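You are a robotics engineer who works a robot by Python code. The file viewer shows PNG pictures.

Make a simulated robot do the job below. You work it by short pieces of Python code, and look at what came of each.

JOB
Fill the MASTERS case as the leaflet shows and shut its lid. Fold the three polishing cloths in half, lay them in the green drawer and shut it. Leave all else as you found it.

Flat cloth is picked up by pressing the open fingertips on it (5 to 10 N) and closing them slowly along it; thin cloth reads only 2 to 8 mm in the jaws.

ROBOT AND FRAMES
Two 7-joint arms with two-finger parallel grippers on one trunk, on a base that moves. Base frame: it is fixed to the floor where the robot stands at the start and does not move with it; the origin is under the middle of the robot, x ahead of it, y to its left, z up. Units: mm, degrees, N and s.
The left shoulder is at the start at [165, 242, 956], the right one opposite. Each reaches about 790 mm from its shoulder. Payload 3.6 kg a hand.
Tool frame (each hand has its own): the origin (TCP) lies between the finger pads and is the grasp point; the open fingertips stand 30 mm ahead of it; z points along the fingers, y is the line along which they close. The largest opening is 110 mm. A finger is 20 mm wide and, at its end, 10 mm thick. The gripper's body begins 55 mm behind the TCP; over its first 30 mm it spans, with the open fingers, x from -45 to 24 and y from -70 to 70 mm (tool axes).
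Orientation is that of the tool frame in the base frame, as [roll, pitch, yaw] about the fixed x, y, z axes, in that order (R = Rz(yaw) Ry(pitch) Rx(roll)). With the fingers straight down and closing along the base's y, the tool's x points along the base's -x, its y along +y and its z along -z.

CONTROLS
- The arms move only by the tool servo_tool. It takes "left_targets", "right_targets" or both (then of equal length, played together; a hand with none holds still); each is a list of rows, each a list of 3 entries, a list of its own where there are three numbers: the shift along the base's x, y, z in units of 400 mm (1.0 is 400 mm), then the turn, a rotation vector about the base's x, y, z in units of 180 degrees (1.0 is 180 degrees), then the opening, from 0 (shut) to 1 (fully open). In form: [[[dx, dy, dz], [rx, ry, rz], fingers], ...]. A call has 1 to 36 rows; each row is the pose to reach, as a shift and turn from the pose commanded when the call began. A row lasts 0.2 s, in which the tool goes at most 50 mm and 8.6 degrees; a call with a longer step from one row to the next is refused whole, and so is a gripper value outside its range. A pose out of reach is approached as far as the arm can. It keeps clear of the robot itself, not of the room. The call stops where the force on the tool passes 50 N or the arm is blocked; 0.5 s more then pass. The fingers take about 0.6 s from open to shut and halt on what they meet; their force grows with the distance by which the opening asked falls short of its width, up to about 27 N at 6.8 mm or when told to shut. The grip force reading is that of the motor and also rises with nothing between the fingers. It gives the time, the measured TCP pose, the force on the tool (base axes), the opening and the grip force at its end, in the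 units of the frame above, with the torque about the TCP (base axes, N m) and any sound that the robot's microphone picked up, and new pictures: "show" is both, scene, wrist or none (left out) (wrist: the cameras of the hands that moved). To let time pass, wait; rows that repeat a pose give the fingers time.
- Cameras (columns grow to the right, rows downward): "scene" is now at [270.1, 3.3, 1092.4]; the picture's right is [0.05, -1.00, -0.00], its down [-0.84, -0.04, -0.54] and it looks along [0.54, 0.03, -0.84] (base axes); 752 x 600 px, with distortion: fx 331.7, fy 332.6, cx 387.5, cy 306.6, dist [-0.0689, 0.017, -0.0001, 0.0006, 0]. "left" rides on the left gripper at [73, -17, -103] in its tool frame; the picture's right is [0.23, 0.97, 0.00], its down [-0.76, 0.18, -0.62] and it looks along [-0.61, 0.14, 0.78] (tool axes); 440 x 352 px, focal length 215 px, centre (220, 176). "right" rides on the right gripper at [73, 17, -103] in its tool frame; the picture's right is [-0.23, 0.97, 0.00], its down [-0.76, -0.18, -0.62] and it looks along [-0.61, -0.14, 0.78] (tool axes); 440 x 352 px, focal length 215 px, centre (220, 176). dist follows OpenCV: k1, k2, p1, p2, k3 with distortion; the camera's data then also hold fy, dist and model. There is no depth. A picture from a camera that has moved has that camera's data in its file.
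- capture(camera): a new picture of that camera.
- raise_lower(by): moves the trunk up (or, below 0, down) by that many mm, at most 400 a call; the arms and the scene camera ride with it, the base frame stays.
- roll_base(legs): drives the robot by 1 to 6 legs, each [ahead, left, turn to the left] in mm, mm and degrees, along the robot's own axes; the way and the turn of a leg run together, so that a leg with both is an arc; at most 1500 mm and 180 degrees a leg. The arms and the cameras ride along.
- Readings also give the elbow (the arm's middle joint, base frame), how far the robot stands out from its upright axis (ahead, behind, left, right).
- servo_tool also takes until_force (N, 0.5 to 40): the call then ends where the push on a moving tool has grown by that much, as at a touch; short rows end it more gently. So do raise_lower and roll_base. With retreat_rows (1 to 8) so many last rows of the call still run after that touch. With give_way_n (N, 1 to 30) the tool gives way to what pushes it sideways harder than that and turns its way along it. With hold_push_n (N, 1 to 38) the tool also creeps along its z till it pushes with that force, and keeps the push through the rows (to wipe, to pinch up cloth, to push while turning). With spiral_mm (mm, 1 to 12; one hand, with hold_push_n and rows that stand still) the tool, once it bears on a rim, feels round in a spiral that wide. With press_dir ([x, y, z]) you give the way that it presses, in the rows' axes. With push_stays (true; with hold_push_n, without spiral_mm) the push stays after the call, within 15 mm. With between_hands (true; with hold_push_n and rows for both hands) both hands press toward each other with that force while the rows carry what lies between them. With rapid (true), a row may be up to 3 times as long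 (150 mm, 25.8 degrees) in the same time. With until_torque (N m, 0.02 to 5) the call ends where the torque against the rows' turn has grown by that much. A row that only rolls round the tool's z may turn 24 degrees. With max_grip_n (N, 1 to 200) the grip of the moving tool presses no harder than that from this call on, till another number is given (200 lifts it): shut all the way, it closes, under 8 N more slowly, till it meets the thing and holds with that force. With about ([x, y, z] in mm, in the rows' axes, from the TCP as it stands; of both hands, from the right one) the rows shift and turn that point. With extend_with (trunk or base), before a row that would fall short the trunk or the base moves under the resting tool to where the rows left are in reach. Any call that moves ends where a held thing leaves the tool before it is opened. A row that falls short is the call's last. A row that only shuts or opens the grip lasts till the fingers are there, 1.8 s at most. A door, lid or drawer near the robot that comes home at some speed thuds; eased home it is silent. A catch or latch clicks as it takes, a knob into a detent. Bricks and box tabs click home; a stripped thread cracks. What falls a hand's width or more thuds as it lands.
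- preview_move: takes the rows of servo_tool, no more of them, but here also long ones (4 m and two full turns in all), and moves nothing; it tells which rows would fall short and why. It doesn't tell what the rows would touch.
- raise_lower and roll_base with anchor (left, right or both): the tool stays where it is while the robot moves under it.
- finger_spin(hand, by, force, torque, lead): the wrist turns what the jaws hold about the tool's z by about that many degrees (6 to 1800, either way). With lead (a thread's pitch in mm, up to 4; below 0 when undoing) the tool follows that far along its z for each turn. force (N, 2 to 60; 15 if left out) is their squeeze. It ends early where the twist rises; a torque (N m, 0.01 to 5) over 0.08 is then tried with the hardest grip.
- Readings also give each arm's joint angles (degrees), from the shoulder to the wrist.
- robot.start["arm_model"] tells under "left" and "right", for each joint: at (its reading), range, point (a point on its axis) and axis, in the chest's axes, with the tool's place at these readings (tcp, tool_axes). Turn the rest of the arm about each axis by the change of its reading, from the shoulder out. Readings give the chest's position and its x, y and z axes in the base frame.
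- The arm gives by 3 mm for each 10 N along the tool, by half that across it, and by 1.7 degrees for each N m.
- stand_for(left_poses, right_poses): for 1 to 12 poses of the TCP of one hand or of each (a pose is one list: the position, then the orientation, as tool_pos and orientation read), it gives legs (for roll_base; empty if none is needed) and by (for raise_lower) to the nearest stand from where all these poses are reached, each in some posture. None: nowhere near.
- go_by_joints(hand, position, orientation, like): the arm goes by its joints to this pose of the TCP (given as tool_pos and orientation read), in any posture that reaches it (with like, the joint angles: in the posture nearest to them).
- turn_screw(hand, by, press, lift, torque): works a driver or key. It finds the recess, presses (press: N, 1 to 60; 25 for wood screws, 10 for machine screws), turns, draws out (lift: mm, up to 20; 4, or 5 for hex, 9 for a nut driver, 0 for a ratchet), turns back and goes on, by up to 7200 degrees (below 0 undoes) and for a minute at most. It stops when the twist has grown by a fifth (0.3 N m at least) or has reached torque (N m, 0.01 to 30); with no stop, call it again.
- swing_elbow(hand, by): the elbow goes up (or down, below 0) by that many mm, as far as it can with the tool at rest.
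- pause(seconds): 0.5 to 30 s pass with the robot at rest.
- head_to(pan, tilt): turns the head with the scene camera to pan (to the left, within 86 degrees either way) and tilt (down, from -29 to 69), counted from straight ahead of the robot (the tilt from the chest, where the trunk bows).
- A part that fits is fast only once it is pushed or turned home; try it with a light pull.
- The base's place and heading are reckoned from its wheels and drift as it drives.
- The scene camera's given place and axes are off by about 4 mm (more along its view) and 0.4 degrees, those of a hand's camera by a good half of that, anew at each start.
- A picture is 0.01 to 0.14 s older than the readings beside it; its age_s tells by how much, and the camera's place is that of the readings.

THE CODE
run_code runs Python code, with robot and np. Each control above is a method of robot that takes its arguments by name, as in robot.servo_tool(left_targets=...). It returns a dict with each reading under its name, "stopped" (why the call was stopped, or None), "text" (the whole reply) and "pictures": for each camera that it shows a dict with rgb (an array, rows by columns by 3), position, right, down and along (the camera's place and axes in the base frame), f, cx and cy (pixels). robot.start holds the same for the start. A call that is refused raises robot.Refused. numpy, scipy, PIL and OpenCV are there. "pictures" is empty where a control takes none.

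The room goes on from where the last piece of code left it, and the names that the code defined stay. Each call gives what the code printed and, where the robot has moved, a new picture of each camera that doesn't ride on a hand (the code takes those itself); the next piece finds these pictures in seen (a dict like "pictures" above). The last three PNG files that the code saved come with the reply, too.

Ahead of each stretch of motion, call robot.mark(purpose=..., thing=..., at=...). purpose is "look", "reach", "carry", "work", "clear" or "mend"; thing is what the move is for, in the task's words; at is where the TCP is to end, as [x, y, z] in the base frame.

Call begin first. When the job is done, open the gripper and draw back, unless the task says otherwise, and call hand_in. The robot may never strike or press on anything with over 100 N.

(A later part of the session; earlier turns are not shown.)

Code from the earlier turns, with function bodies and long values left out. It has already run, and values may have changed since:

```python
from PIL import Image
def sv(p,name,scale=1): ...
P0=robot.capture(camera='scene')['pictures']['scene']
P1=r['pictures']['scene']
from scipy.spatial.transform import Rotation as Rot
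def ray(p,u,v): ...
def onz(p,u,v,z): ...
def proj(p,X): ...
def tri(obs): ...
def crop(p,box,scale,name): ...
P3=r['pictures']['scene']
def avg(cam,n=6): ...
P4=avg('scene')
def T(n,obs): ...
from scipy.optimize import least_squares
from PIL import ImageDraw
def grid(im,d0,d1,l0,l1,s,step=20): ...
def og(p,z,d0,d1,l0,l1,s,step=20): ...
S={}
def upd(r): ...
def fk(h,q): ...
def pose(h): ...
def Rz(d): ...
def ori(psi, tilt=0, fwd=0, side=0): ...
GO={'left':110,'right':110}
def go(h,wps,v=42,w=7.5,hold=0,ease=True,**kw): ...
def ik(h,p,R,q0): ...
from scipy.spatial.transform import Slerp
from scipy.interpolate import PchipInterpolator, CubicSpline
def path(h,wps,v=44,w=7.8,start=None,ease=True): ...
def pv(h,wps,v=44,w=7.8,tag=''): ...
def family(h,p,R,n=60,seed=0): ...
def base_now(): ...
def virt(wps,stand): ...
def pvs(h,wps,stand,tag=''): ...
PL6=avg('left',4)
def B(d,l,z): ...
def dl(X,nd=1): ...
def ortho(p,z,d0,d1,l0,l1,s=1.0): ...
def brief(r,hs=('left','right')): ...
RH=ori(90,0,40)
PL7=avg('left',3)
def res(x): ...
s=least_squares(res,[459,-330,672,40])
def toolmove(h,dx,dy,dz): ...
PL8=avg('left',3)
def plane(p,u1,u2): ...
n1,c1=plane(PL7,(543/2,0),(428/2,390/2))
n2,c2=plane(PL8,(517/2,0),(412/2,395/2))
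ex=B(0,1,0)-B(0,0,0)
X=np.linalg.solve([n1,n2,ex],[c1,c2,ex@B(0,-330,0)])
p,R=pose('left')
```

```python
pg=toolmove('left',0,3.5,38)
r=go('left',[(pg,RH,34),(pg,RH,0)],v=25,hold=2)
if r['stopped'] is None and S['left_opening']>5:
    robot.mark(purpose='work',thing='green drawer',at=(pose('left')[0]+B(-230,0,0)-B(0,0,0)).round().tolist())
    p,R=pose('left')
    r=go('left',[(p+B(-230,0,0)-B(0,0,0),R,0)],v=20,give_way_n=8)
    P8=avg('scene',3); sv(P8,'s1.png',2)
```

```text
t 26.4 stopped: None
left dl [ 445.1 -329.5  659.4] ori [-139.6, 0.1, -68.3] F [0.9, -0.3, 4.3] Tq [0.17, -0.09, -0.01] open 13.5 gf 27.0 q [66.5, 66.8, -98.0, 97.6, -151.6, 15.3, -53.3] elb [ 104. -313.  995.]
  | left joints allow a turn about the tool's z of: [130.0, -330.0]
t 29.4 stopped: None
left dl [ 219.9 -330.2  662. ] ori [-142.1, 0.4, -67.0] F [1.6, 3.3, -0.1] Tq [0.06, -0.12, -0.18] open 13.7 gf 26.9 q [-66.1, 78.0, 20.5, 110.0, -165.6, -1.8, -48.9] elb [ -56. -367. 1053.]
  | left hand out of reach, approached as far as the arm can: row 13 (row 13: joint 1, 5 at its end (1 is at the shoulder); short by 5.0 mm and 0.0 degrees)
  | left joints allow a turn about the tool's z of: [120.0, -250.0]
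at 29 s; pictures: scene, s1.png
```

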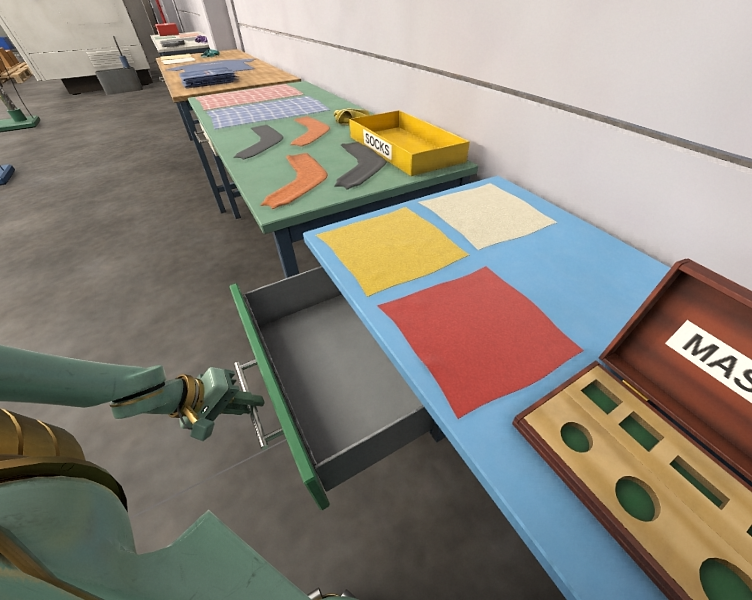

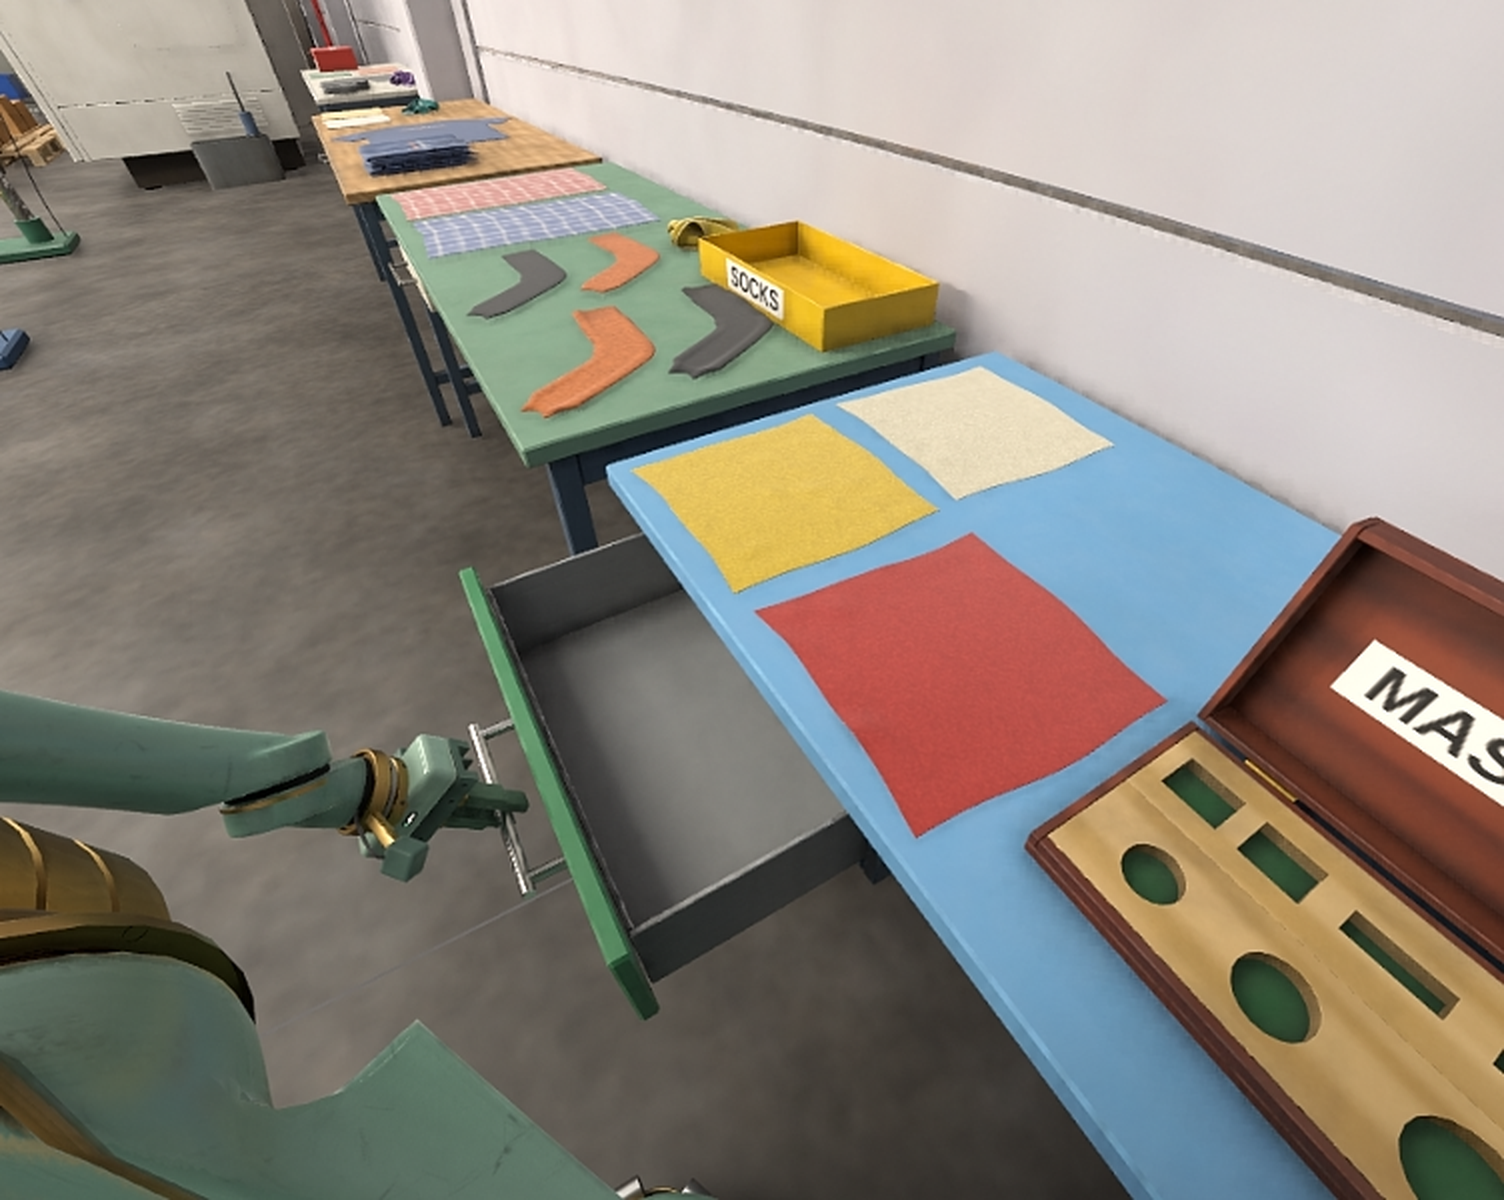

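```python
p,R=pose('left')
for wp in ([(p,R,36),(toolmove('left',0,0,-35),R,40),(B(205,-335,790),ori(80,0,30),60),(B(300,-345,850),ori(45,0,20),70)],
           [(p,R,36),(B(205,-330,695),ori(90,0,30),45),(B(215,-335,800),ori(75,0,15),60),(B(300,-345,850),ori(40,0,15),70)]):
    pv('left',wp)
crop(P0,(560,0,680,110),8,'c.png')
PL9=avg('left',2); sv(PL9,'left.png',2)
```

```text
10 rows (every 1): left hand would fall short: row 2, 3, 4, 5, 6, 7, 8, 9, 10 (row 2: joint 1, 5 at its end (1 is at the shoulder); short by 26.0 mm and 0.0 degrees; another posture of the arm reaches the last pose; with extend_with the robot looks for a place from which the row
 11 rows (every 1): left hand would fall short: row 2, 3, 4, 5, 6, 7, 8, 9, 10, 11 (row 2: joint 1, 5 at its end (1 is at the shoulder); short by 15.0 mm and 4.0 degrees; another posture of the arm reaches the last pose; with extend_with the robot looks for a place from which the
at 29 s; pictures: scene, c.png, left.png
```

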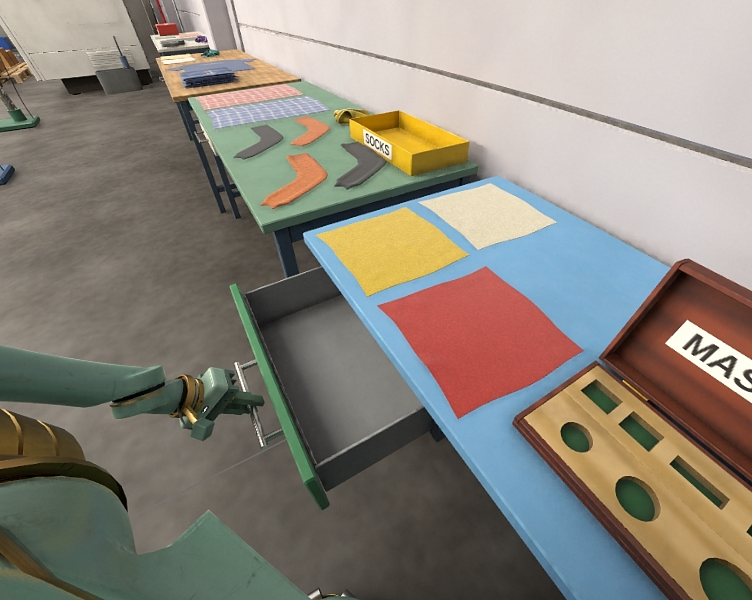

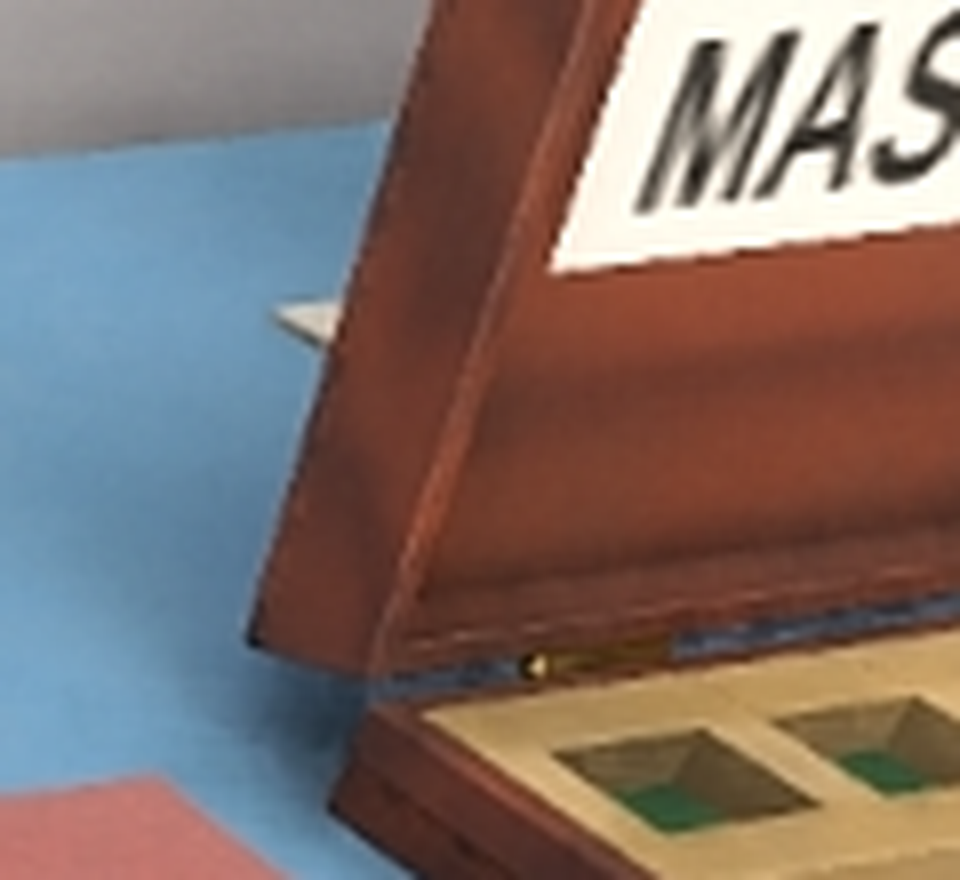

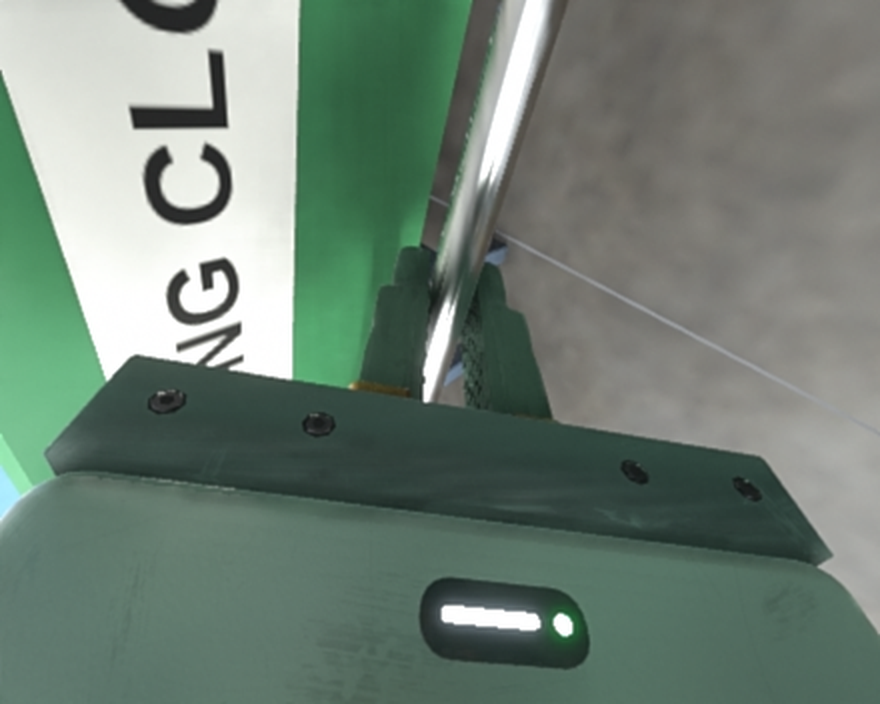

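```python
wp=[(B(740,-880,1150),ori(-30,0,15),90),(B(1000,-873,1150),ori(-85,0,38),70)]
pv('right',wp)
pv('right',wp+[(B(960,-1150,1150),ori(-80,10,30),70),(B(800,-1290,1000),ori(-70,15,0),70),(B(805,-1308,850),ori(-70,15,0),70)])
```

```text
17 rows (every 1): every row is in reach
 33 rows (every 1): right hand would fall short: row 27, 28, 29, 30, 31 (row 27: joint 1, 5 at its end (1 is at the shoulder); short by 20.0 mm and 2.0 degrees; another posture of the arm reaches the last pose; with extend_with the robot looks for a place from which the rows are
at 29 s; pictures: scene
```

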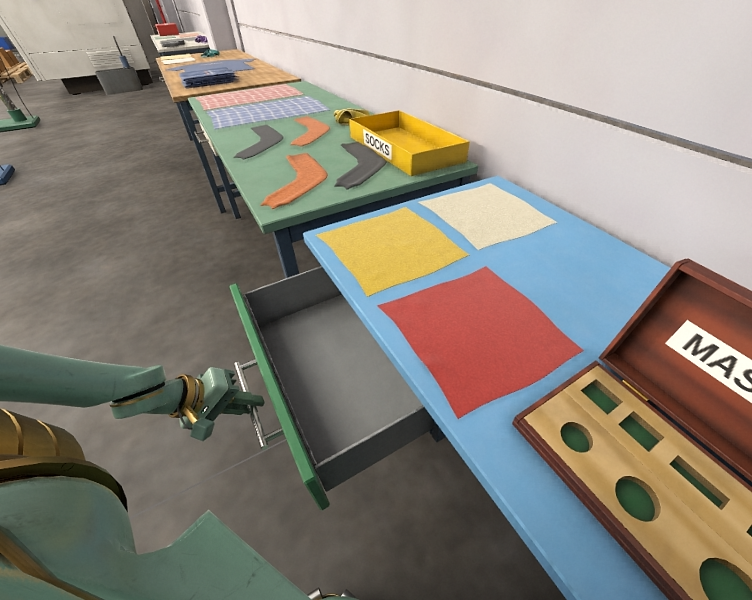

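```python
robot.mark(purpose='look',thing='missing V-block and ring behind the leaflet',at=B(1000,-873,1150).round().tolist())
r=go('right',wp)
PR9=avg('right',3); sv(PR9,'right.png',3)
```

```text
t 34.1 stopped: None
right dl [ 999.4 -873.  1151.2] ori [142.3, 3.2, 115.7] F [0.3, -0.5, -1.5] Tq [0.08, -0.12, 0.06] open 69.9 gf 0.1 q [125.1, 35.3, -86.9, 49.9, -144.4, 102.3, -85.5] elb [  675. -1041.  1189.]
  | right joints allow a turn about the tool's z of: [260.0, -90.0]
at 34 s; pictures: scene, right.png
```

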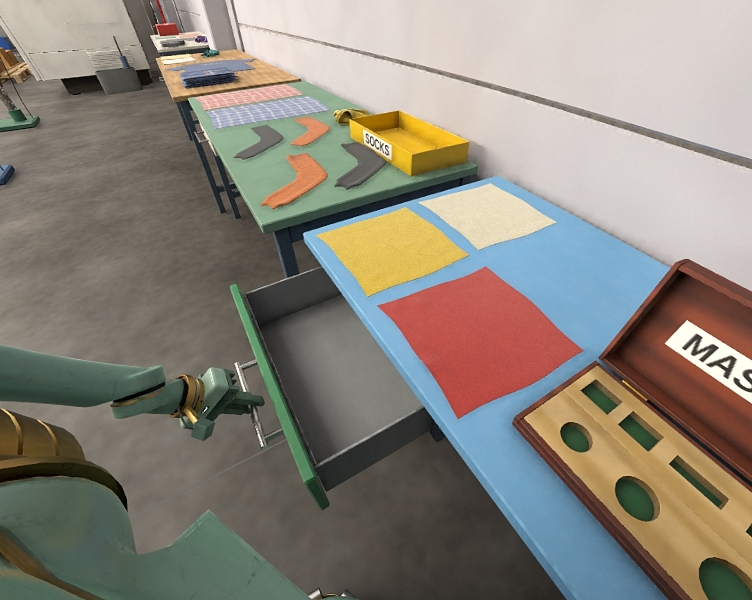

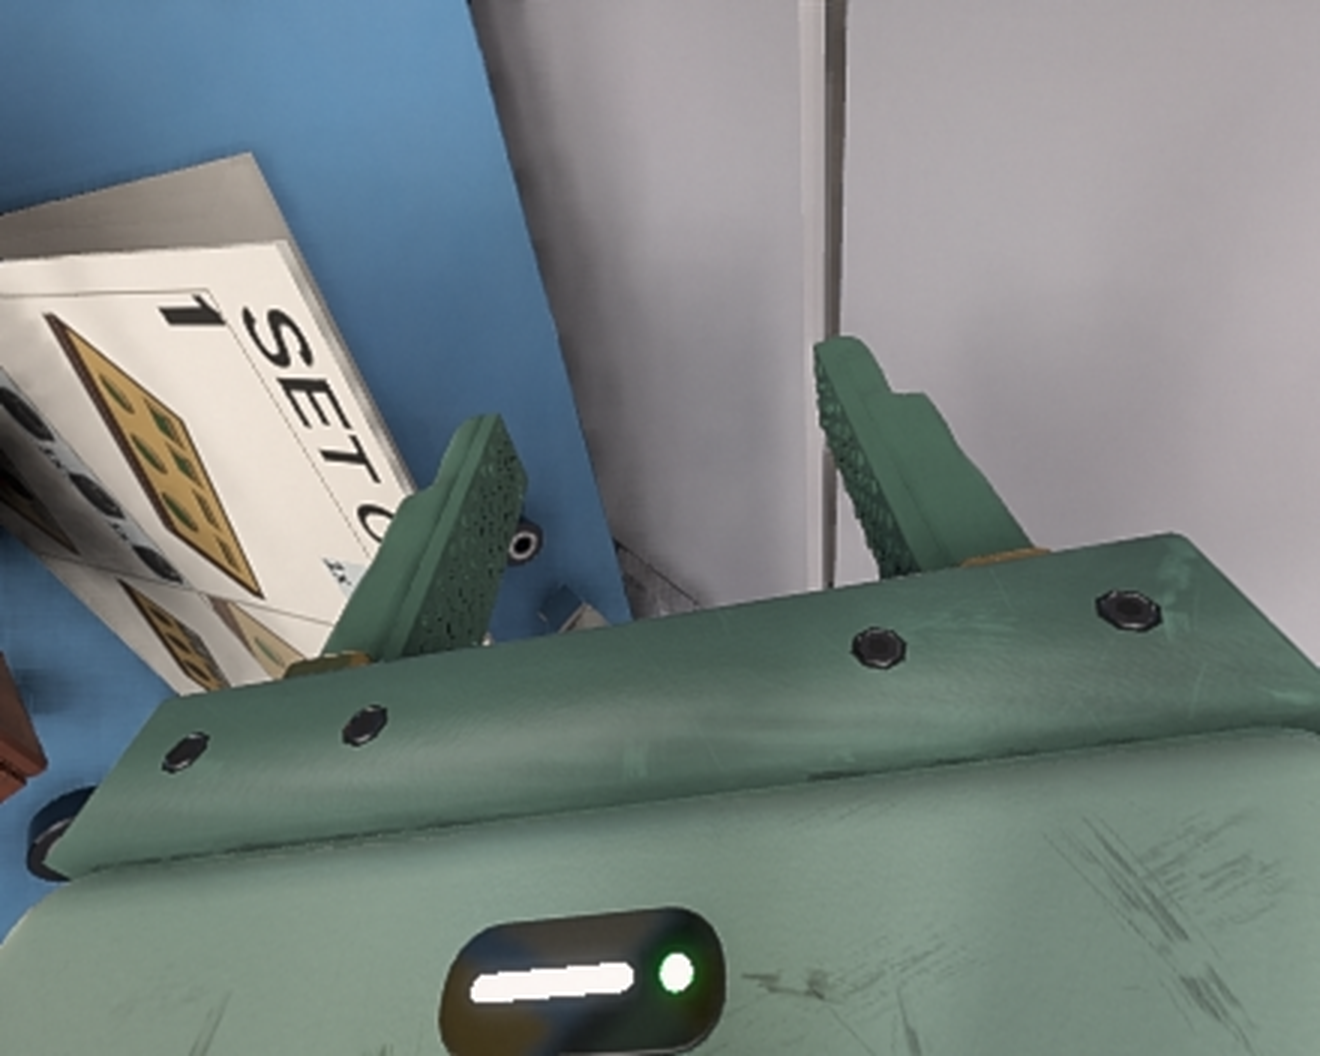

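```python
print('ring',dl(onz(PR9,523/3,543/3,834)))
print('V bottom corners',[dl(onz(PR9,u/3,v/3,802)) for u,v in [(562,585),(538,605)]])
print('foot corner',dl(onz(PR9,251/3,153/3,804)),dl(onz(PR9,290/3,235/3,804)),'back edge',dl(onz(PR9,467/3,0,802)),dl(onz(PR9,632/3,615/3,802)))
print('leaf TL',dl(onz(PR9,284/3,241/3,1072)))
print('big ring',dl(onz(PR9,75/3,850/3,834)))
print(dl(PR9['position']))
crop(PR9,(140,150,240,230),12,'c.png')
crop(PR9,(0,90,120,250),8,'c2.png')
Image.fromarray(og(PR9,810,760,1200,-1450,-750,2,50)).save('o.png')
```

```text
ring [ 1063.7 -1111.5   834. ]
V bottom corners [array([ 1094.4, -1202.1,   802. ]), array([ 1066.3, -1208. ,   802. ])]
foot corner [1007.8 -826.   804. ] [1007.8 -866.3  804. ] back edge [1149.5 -779.4  802. ] [ 1157.6 -1291.9   802. ]
leaf TL [ 967.7 -825.  1072. ]
big ring [  728.8 -1151.    834. ]
[ 945.4 -798.1 1238.6]
at 34 s; pictures: c.png, c2.png, o.png
```

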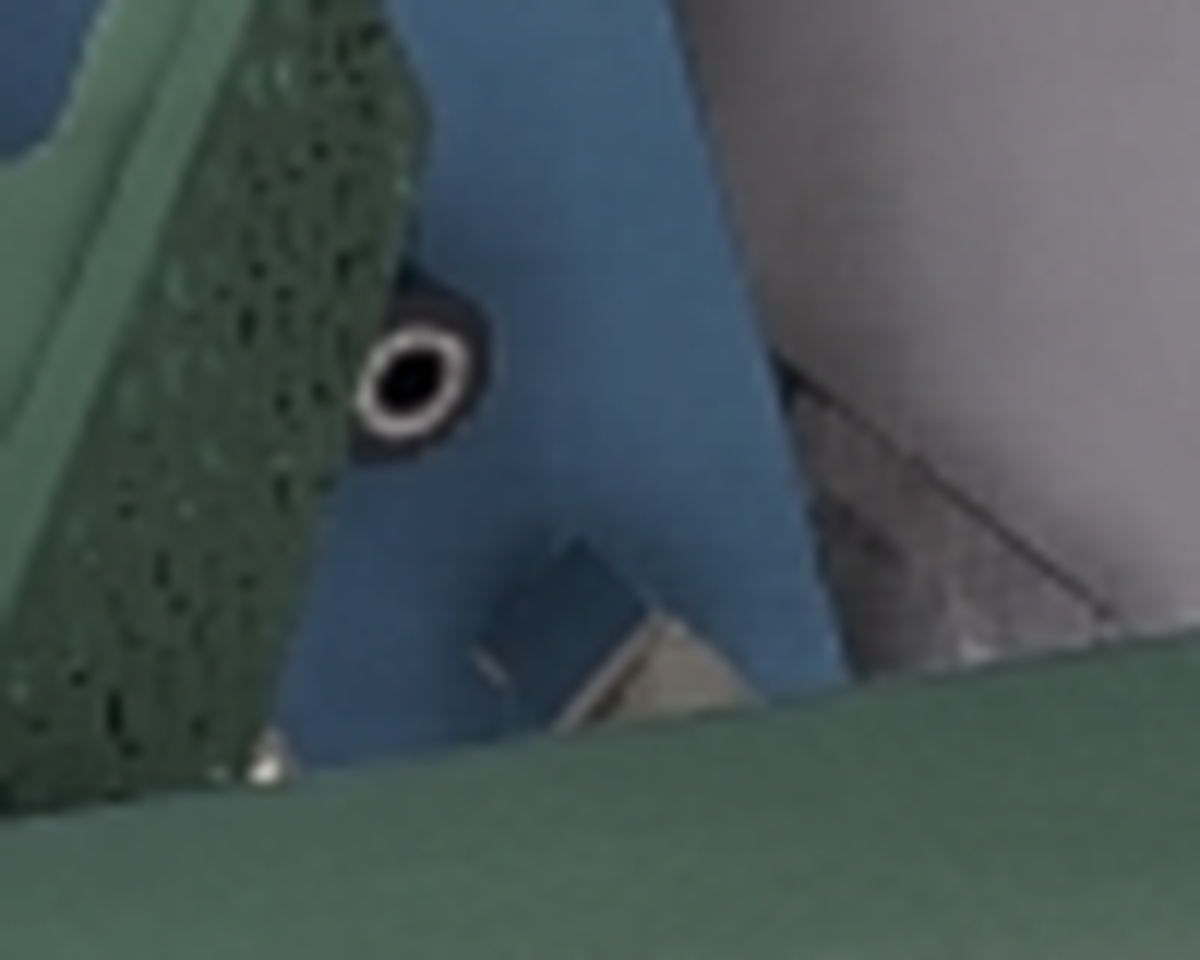

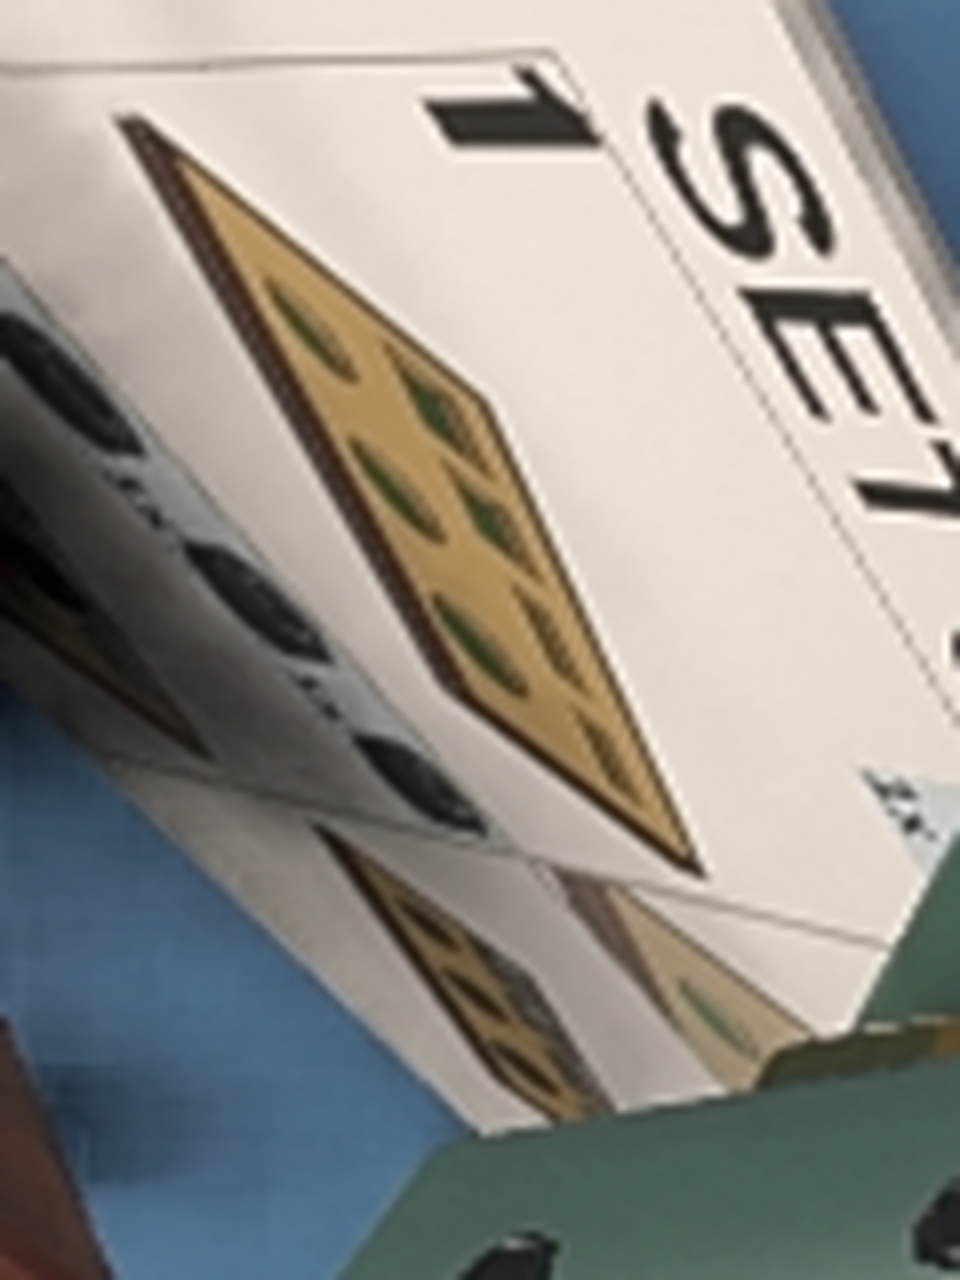

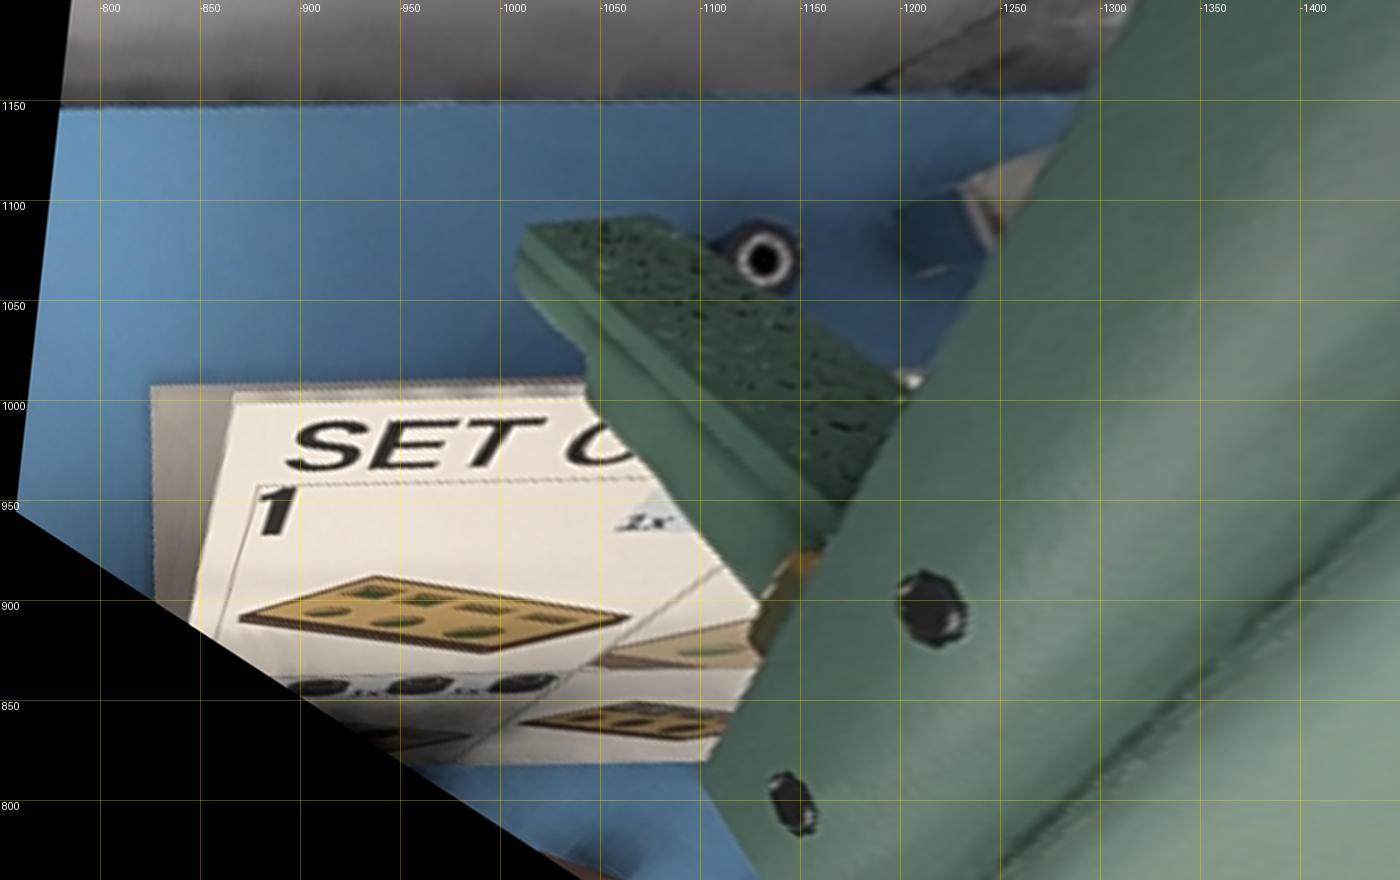

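```python
def dv(d,l,z): return B(d,l,z)-B(0,0,0)
p,R=pose('left')
pe=B(445,-329.5,660)
pv('left',[(pe,RH,0)],v=20)
pv('left',[(pe,RH,0),(pe,RH,36),(pe+RH.apply([0,0,-50]),RH,40),(B(380,-380,800),ori(75,0,25),50),(B(420,-520,950),ori(50,0,0),70)],v=20)
```

```text
13 rows (every 1): every row is in reach
 33 rows (every 1): every row is in reach
at 34 s; pictures: scene
```

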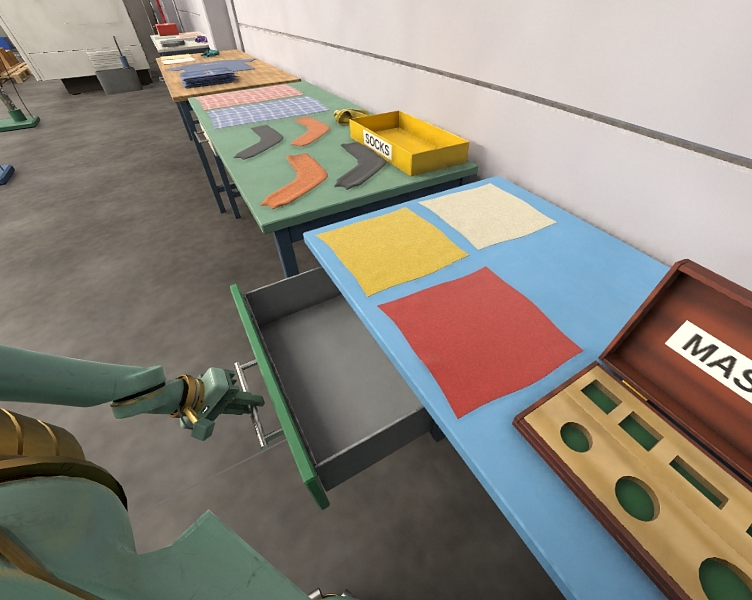

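```python
robot.mark(purpose='work',thing='green drawer',at=pe.round().tolist())
r=go('left',[(B(432,-329.5,660),RH,0)],v=20,give_way_n=8)
p,R=pose('left')
r=go('left',[(p+dv(449-dl(p)[0],0,0),R,0)],v=5,until_force=14,ease=False)
```

```text
t 36.9 stopped: None
left dl [ 429.7 -330.4  658.8] ori [-140.4, -0.3, -68.2] F [-5.9, -0.2, -1.0] Tq [-0.04, 0.08, 0.02] open 13.7 gf 26.8 q [33.5, 65.9, -56.7, 99.4, -133.8, 26.3, -89.0] elb [  60. -338.  954.]
  | left joints allow a turn about the tool's z of: [130.0, -330.0]
t 38.2 stopped: None
left dl [ 444.7 -330.4  658.4] ori [-140.4, -0.2, -68.2] F [-13.4, -2.7, -0.9] Tq [0.08, 0.0, 0.04] open 13.5 gf 27.5 q [35.8, 63.5, -57.2, 97.6, -133.7, 28.3, -90.5] elb [  71. -339.  946.]
  | left joints allow a turn about the tool's z of: [130.0, -330.0]
  | heard: click
at 38 s; pictures: scene
```

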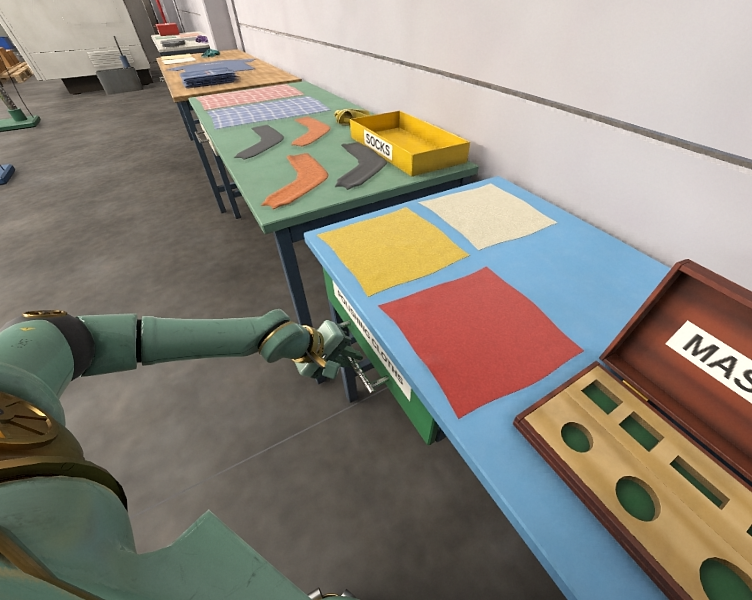

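```python
def path(h,wps,v=44,w=7.8,start=None,ease=True,N=None):
    p0,R0=pose(h) if start is None else start[:2]
    g0=GO[h] if start is None else start[2]
    Ps=np.array([p0]+[np.array(x[0],float) for x in wps]); Rs=[R0]+[x[1] for x in wps]; Gs=[g0]+[x[2] for x in wps]
    t=[0]
    for i in range(1,len(Ps)):
        t.append(t[-1]+max(np.linalg.norm(Ps[i]-Ps[i-1])/v,np.degrees((Rs[i]*Rs[i-1].inv()).magnitude())/w,abs(Gs[i]-Gs[i-1])/GR,0.05))
    t=np.array(t); fp=PchipInterpolator(t,Ps); sl=Slerp(t,Rot.concatenate(Rs))
    td=np.linspace(0,t[-1],600); PD=fp(td); RD=sl(np.clip(td,0,t[-1])); GD=np.interp(td,t,Gs)
    c=np.maximum.reduce([np.linalg.norm(np.diff(PD,axis=0),axis=1)/v,np.degrees((RD[1:]*RD[:-1].inv()).magnitude())/w,np.abs(np.diff(GD))/GR])+1e-9
    c=np.r_[0,np.cumsum(c)]
    N=N or max(1,int(np.ceil(c[-1]-1e-3+(1 if ease and c[-1]>1.5 else 0))))
    sp=np.ones(N)
    if ease and c[-1]>1.5: sp[0]=.55; sp[-1]=.45
    tt=np.clip(np.interp(np.cumsum(sp)/sp.sum()*c[-1],c,td),0,t[-1]); tt[-1]=t[-1]
    PP=fp(tt); RR=sl(tt); GG=np.interp(tt,t,Gs)
    return [[((PP[k]-p0)/400).tolist(),((RR[k]*R0.inv()).as_rotvec()/np.pi).tolist(),float(np.clip(GG[k]/110,0,1))] for k in range(N)]
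GR=20
def rows2(wl,wr,v=44,w=7.8,ease=True):
    N=max(len(path('left',wl,v,w,ease=ease)),len(path('right',wr,v,w,ease=ease)))
    return path('left',wl,v,w,N=N,ease=ease),path('right',wr,v,w,N=N,ease=ease)
def go2(wl,wr,v=44,w=7.8,hold=0,ease=True,**kw):
    L,Rr=rows2(wl,wr,v,w,ease); L+=[L[-1]]*hold; Rr+=[Rr[-1]]*hold
    r=upd(robot.servo_tool(left_targets=L,right_targets=Rr,**kw)); GO['left']=wl[-1][2]; GO['right']=wr[-1][2]; brief(r); return r
def pv2(wl,wr,v=44,w=7.8,tag=''):
    L,Rr=rows2(wl,wr,v,w); k=int(np.ceil(len(L)/36))
    r=robot.preview_move(left_targets=L[::-1][::k][::-1],right_targets=Rr[::-1][::k][::-1]); print(tag,len(L),'rows:',r['text'][:500]); return r
p,R=pose('left'); GO['left']=14
wl=[(p+dv(-2,0,0),R,36),(p+R.apply([0,0,-50]),R,40),(B(385,-360,800),ori(80,0,22),60),(B(370,-420,920),ori(60,0,0),70)]
wr=[(B(1020,-1130,1160),ori(-75,0,32),90)]
r=pv2(wl,wr)
if 'every row' in r['text']:
    robot.mark(purpose='clear',thing='green drawer handle',at=B(370,-420,920).round().tolist())
    r=go2(wl,wr)
    PR10=avg('right',4); sv(PR10,'right.png',3)
```

```text
10 rows: every row is in reach
t 42.0 stopped: None
left dl [ 374.8 -420.3  921.5] ori [-179.4, 0.2, -97.8] F [0.1, 0.0, 0.2] Tq [0.01, 0.02, -0.01] open 69.5 gf 0.1 q [79.5, 67.9, -57.3, 131.3, -136.8, 128.8, -134.9] elb [ 117. -300. 1046.]
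right dl [ 1021.5 -1130.9  1159. ] ori [148.8, 7.6, 125.1] F [0.6, 0.2, -1.2] Tq [0.0, -0.04, 0.01] open 88.9 gf 0.0 q [133.0, 49.1, -90.6, 25.8, -134.6, 101.4, -133.4] elb [  658. -1120.  1199.]
  | left joints allow a turn about the tool's z of: [40.0, -330.0]
  | right joints allow a turn about the tool's z of: [310.0, -40.0]
at 42 s; pictures: scene, right.png
```

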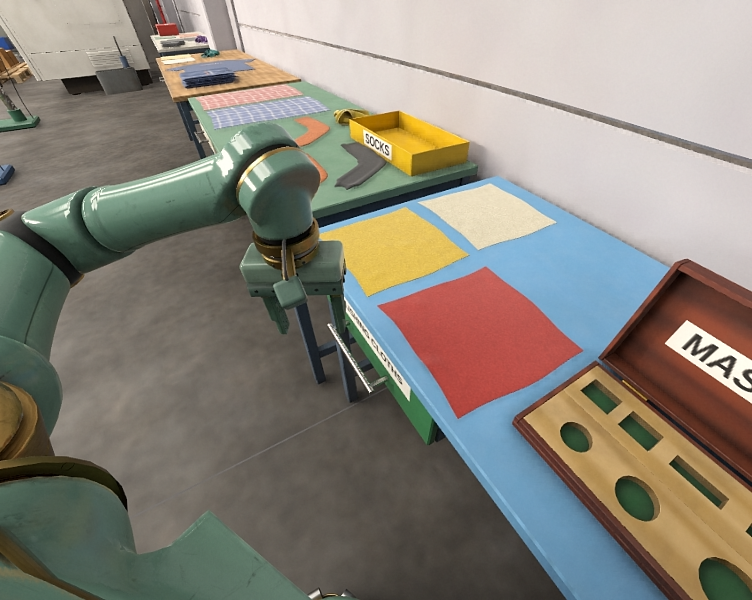

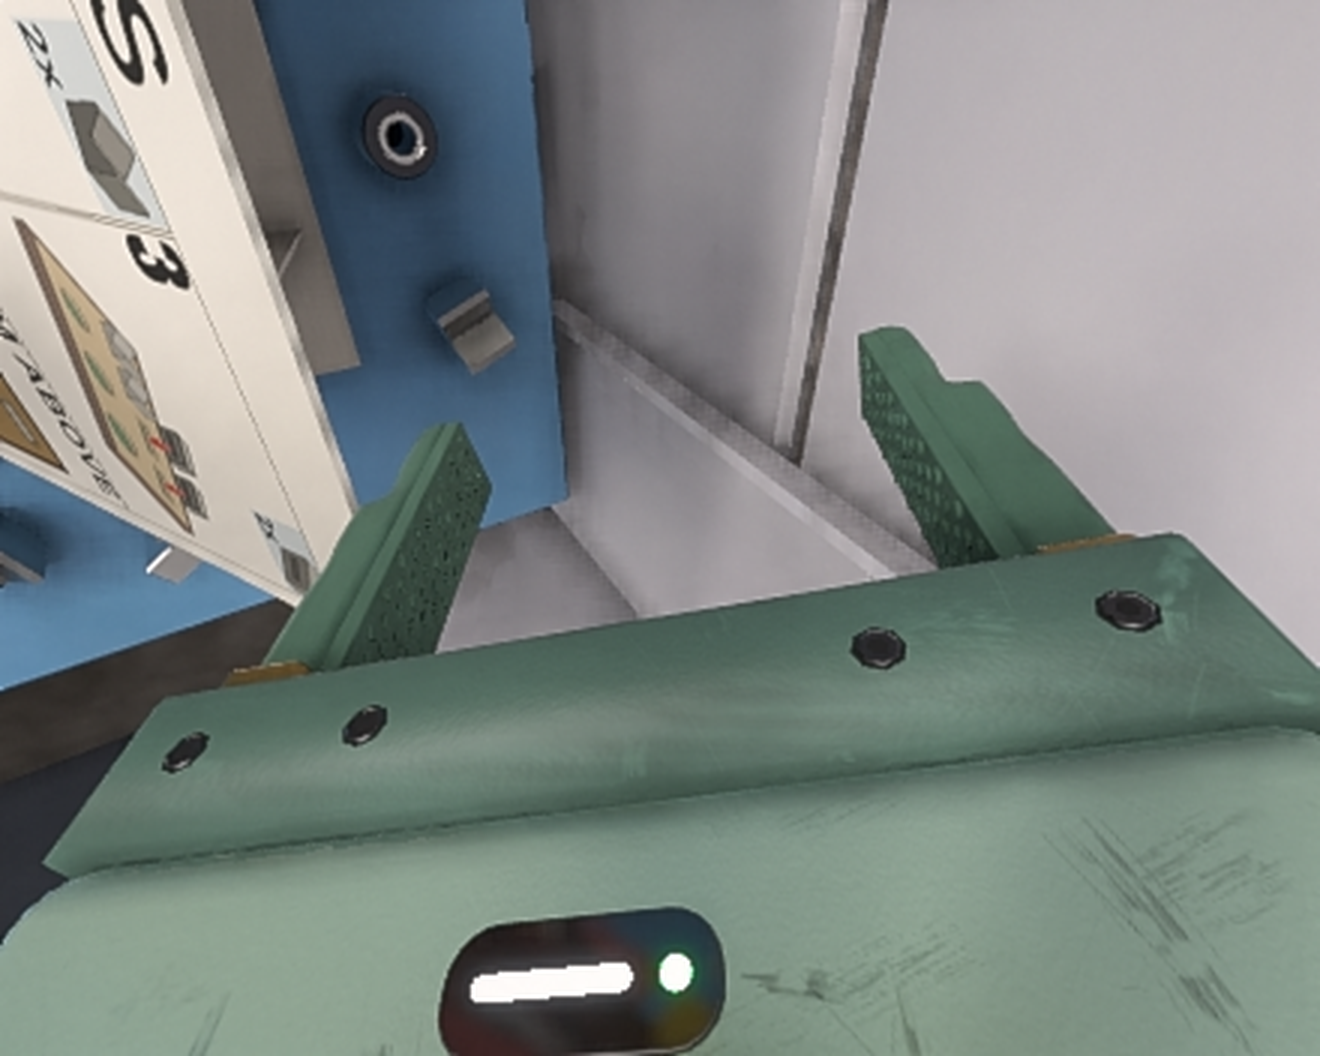

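```python
T('ring top',[(PR9,523/3,543/3),(PR10,402/3,138/3)])
print('foot corner R',dl(onz(PR10,361/3,365/3,804)),'strut foot',dl(onz(PR10,301/3,230/3,804)))
print('bench back R',dl(onz(PR10,568/3,497/3,802)),dl(onz(PR10,527/3,0,802)))
def hit(p,u,v,n,X):
    o,d=ray(p,u,v); return o+d*((X-o)@n)/(d@n)
n1,c1=plane(PR10,(186/3,0),(350/3,500/3)); n2,c2=plane(PR9,(284/3,241/3),(408/3,490/3))
print('leaflet top edge',dl(np.linalg.solve([n1,n2,dv(0,1,0)],[c1,c2,dv(0,1,0)@B(0,-1000,0)])), n1@dv(0,1,0), n2@dv(0,1,0))
for z in (1060,1072,1085): print(z,dl(onz(PR10,186/3,0,z)),dl(onz(PR10,350/3,500/3,z)),dl(onz(PR9,284/3,241/3,z)))
# wall rail/pillar corner, seen in P4 and PR10
T('rail end',[(P4,462,220),(P3,267,260),(PR10,797/3,460/3)])
T('leaf TR',[(P4,495.5,245.5),(P3,302.5,276.5),(P1,349.5,116.5)])
Image.fromarray(og(PR10,838,1000,1160,-1290,-1070,5,10)).save('o.png')
crop(PR10,(110,20,190,135),10,'c.png')
```

```text
ring top [1387.9 -654.9  834.3] [0.9, 0.9] [ 1062.7 -1111.2   834.3]
foot corner R [ 1015.7 -1242.8   804. ] strut foot [ 1003.4 -1158.2   804. ]
bench back R [ 1157.9 -1401.1   802. ] [ 1152.8 -1050.6   802. ]
leaflet top edge [  973.2 -1000.   1048.6] -0.0021436733379117745 -0.013495730136384752
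1060 [  972.8 -1056.8  1060. ] [  973.1 -1176.2  1060. ] [ 969.3 -826.9 1060. ]
1072 [  972.3 -1056.8  1072. ] [  972.6 -1168.4  1072. ] [ 967.7 -825.  1072. ]
1085 [  971.8 -1056.7  1085. ] [  972. -1160.  1085.] [ 966.  -822.9 1085. ]
rail end [1622.5 -754.9  996. ] [8.3, 2.5, 10.8] [ 1242.7 -1291.8   996. ]
leaf TR [1330.1 -832.7 1072.4] [5.9, 3.7, 9.5] [  942.5 -1254.4  1072.4]
at 42 s; pictures: o.png, c.png
```

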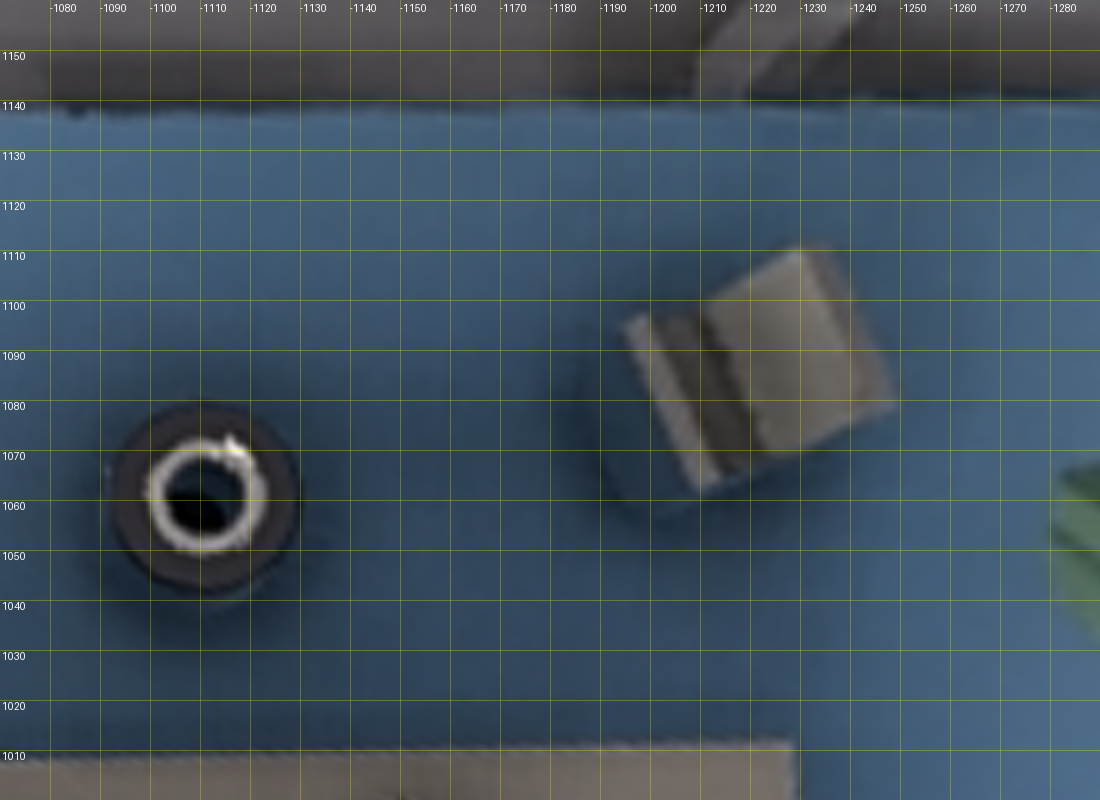

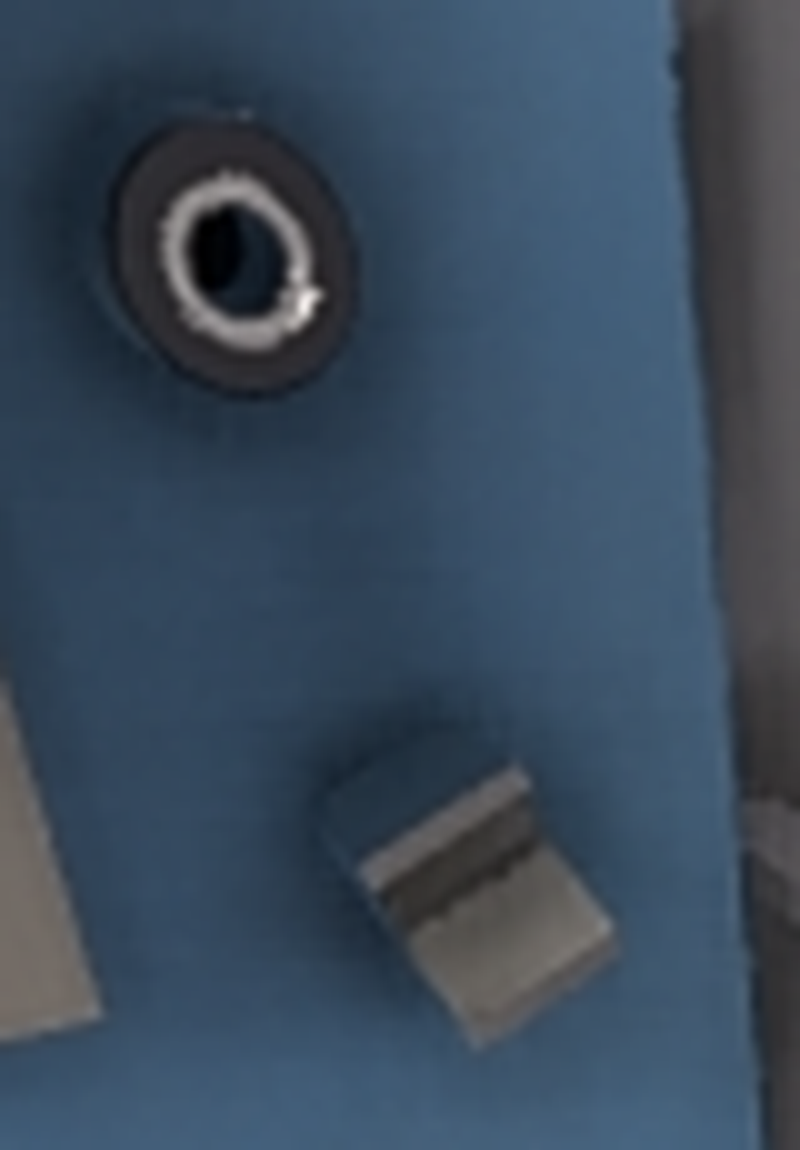

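```python
P10=avg('scene',2)
I=Image.fromarray(P10['rgb']).resize((1504,1200),Image.LANCZOS); D=ImageDraw.Draw(I)
p,R,pts=fk('left',S['left_joint angles'])
def sphere(D,P,c,rad,col,sc=2):
    n=c-P['position']; n/=np.linalg.norm(n); e1=np.cross(n,[0,0,1]);e1/=np.linalg.norm(e1);e2=np.cross(n,e1)
    t=np.linspace(0,2*np.pi,40); uv=proj(P,c+rad*(np.outer(np.cos(t),e1)+np.outer(np.sin(t),e2)))*sc
    D.line([tuple(x) for x in uv],fill=col)
for c,rad in [(pts[3],55),(pts[4],45),((pts[4]+pts[5])/2,40),(pts[5],55),(pts[6],50)]:
    sphere(D,P10,c,rad,(255,0,0)); sphere(D,P10,c,2,(255,255,0))
I.crop((0,150,900,750)).resize((1350,900)).save('c.png')
for n,P,uv in [('col foot',P4,(631,410)),('dark',P4,(752,520)),('leg',P4,(523,595))]:
    print(n,dl(onz(P,*uv,0)))
```

```text
col foot [ 1110.  -2293.7     0. ]
dark [  580.3 -2401.6     0. ]
leg [  541.9 -1414.3     0. ]
at 42 s; pictures: c.png
```

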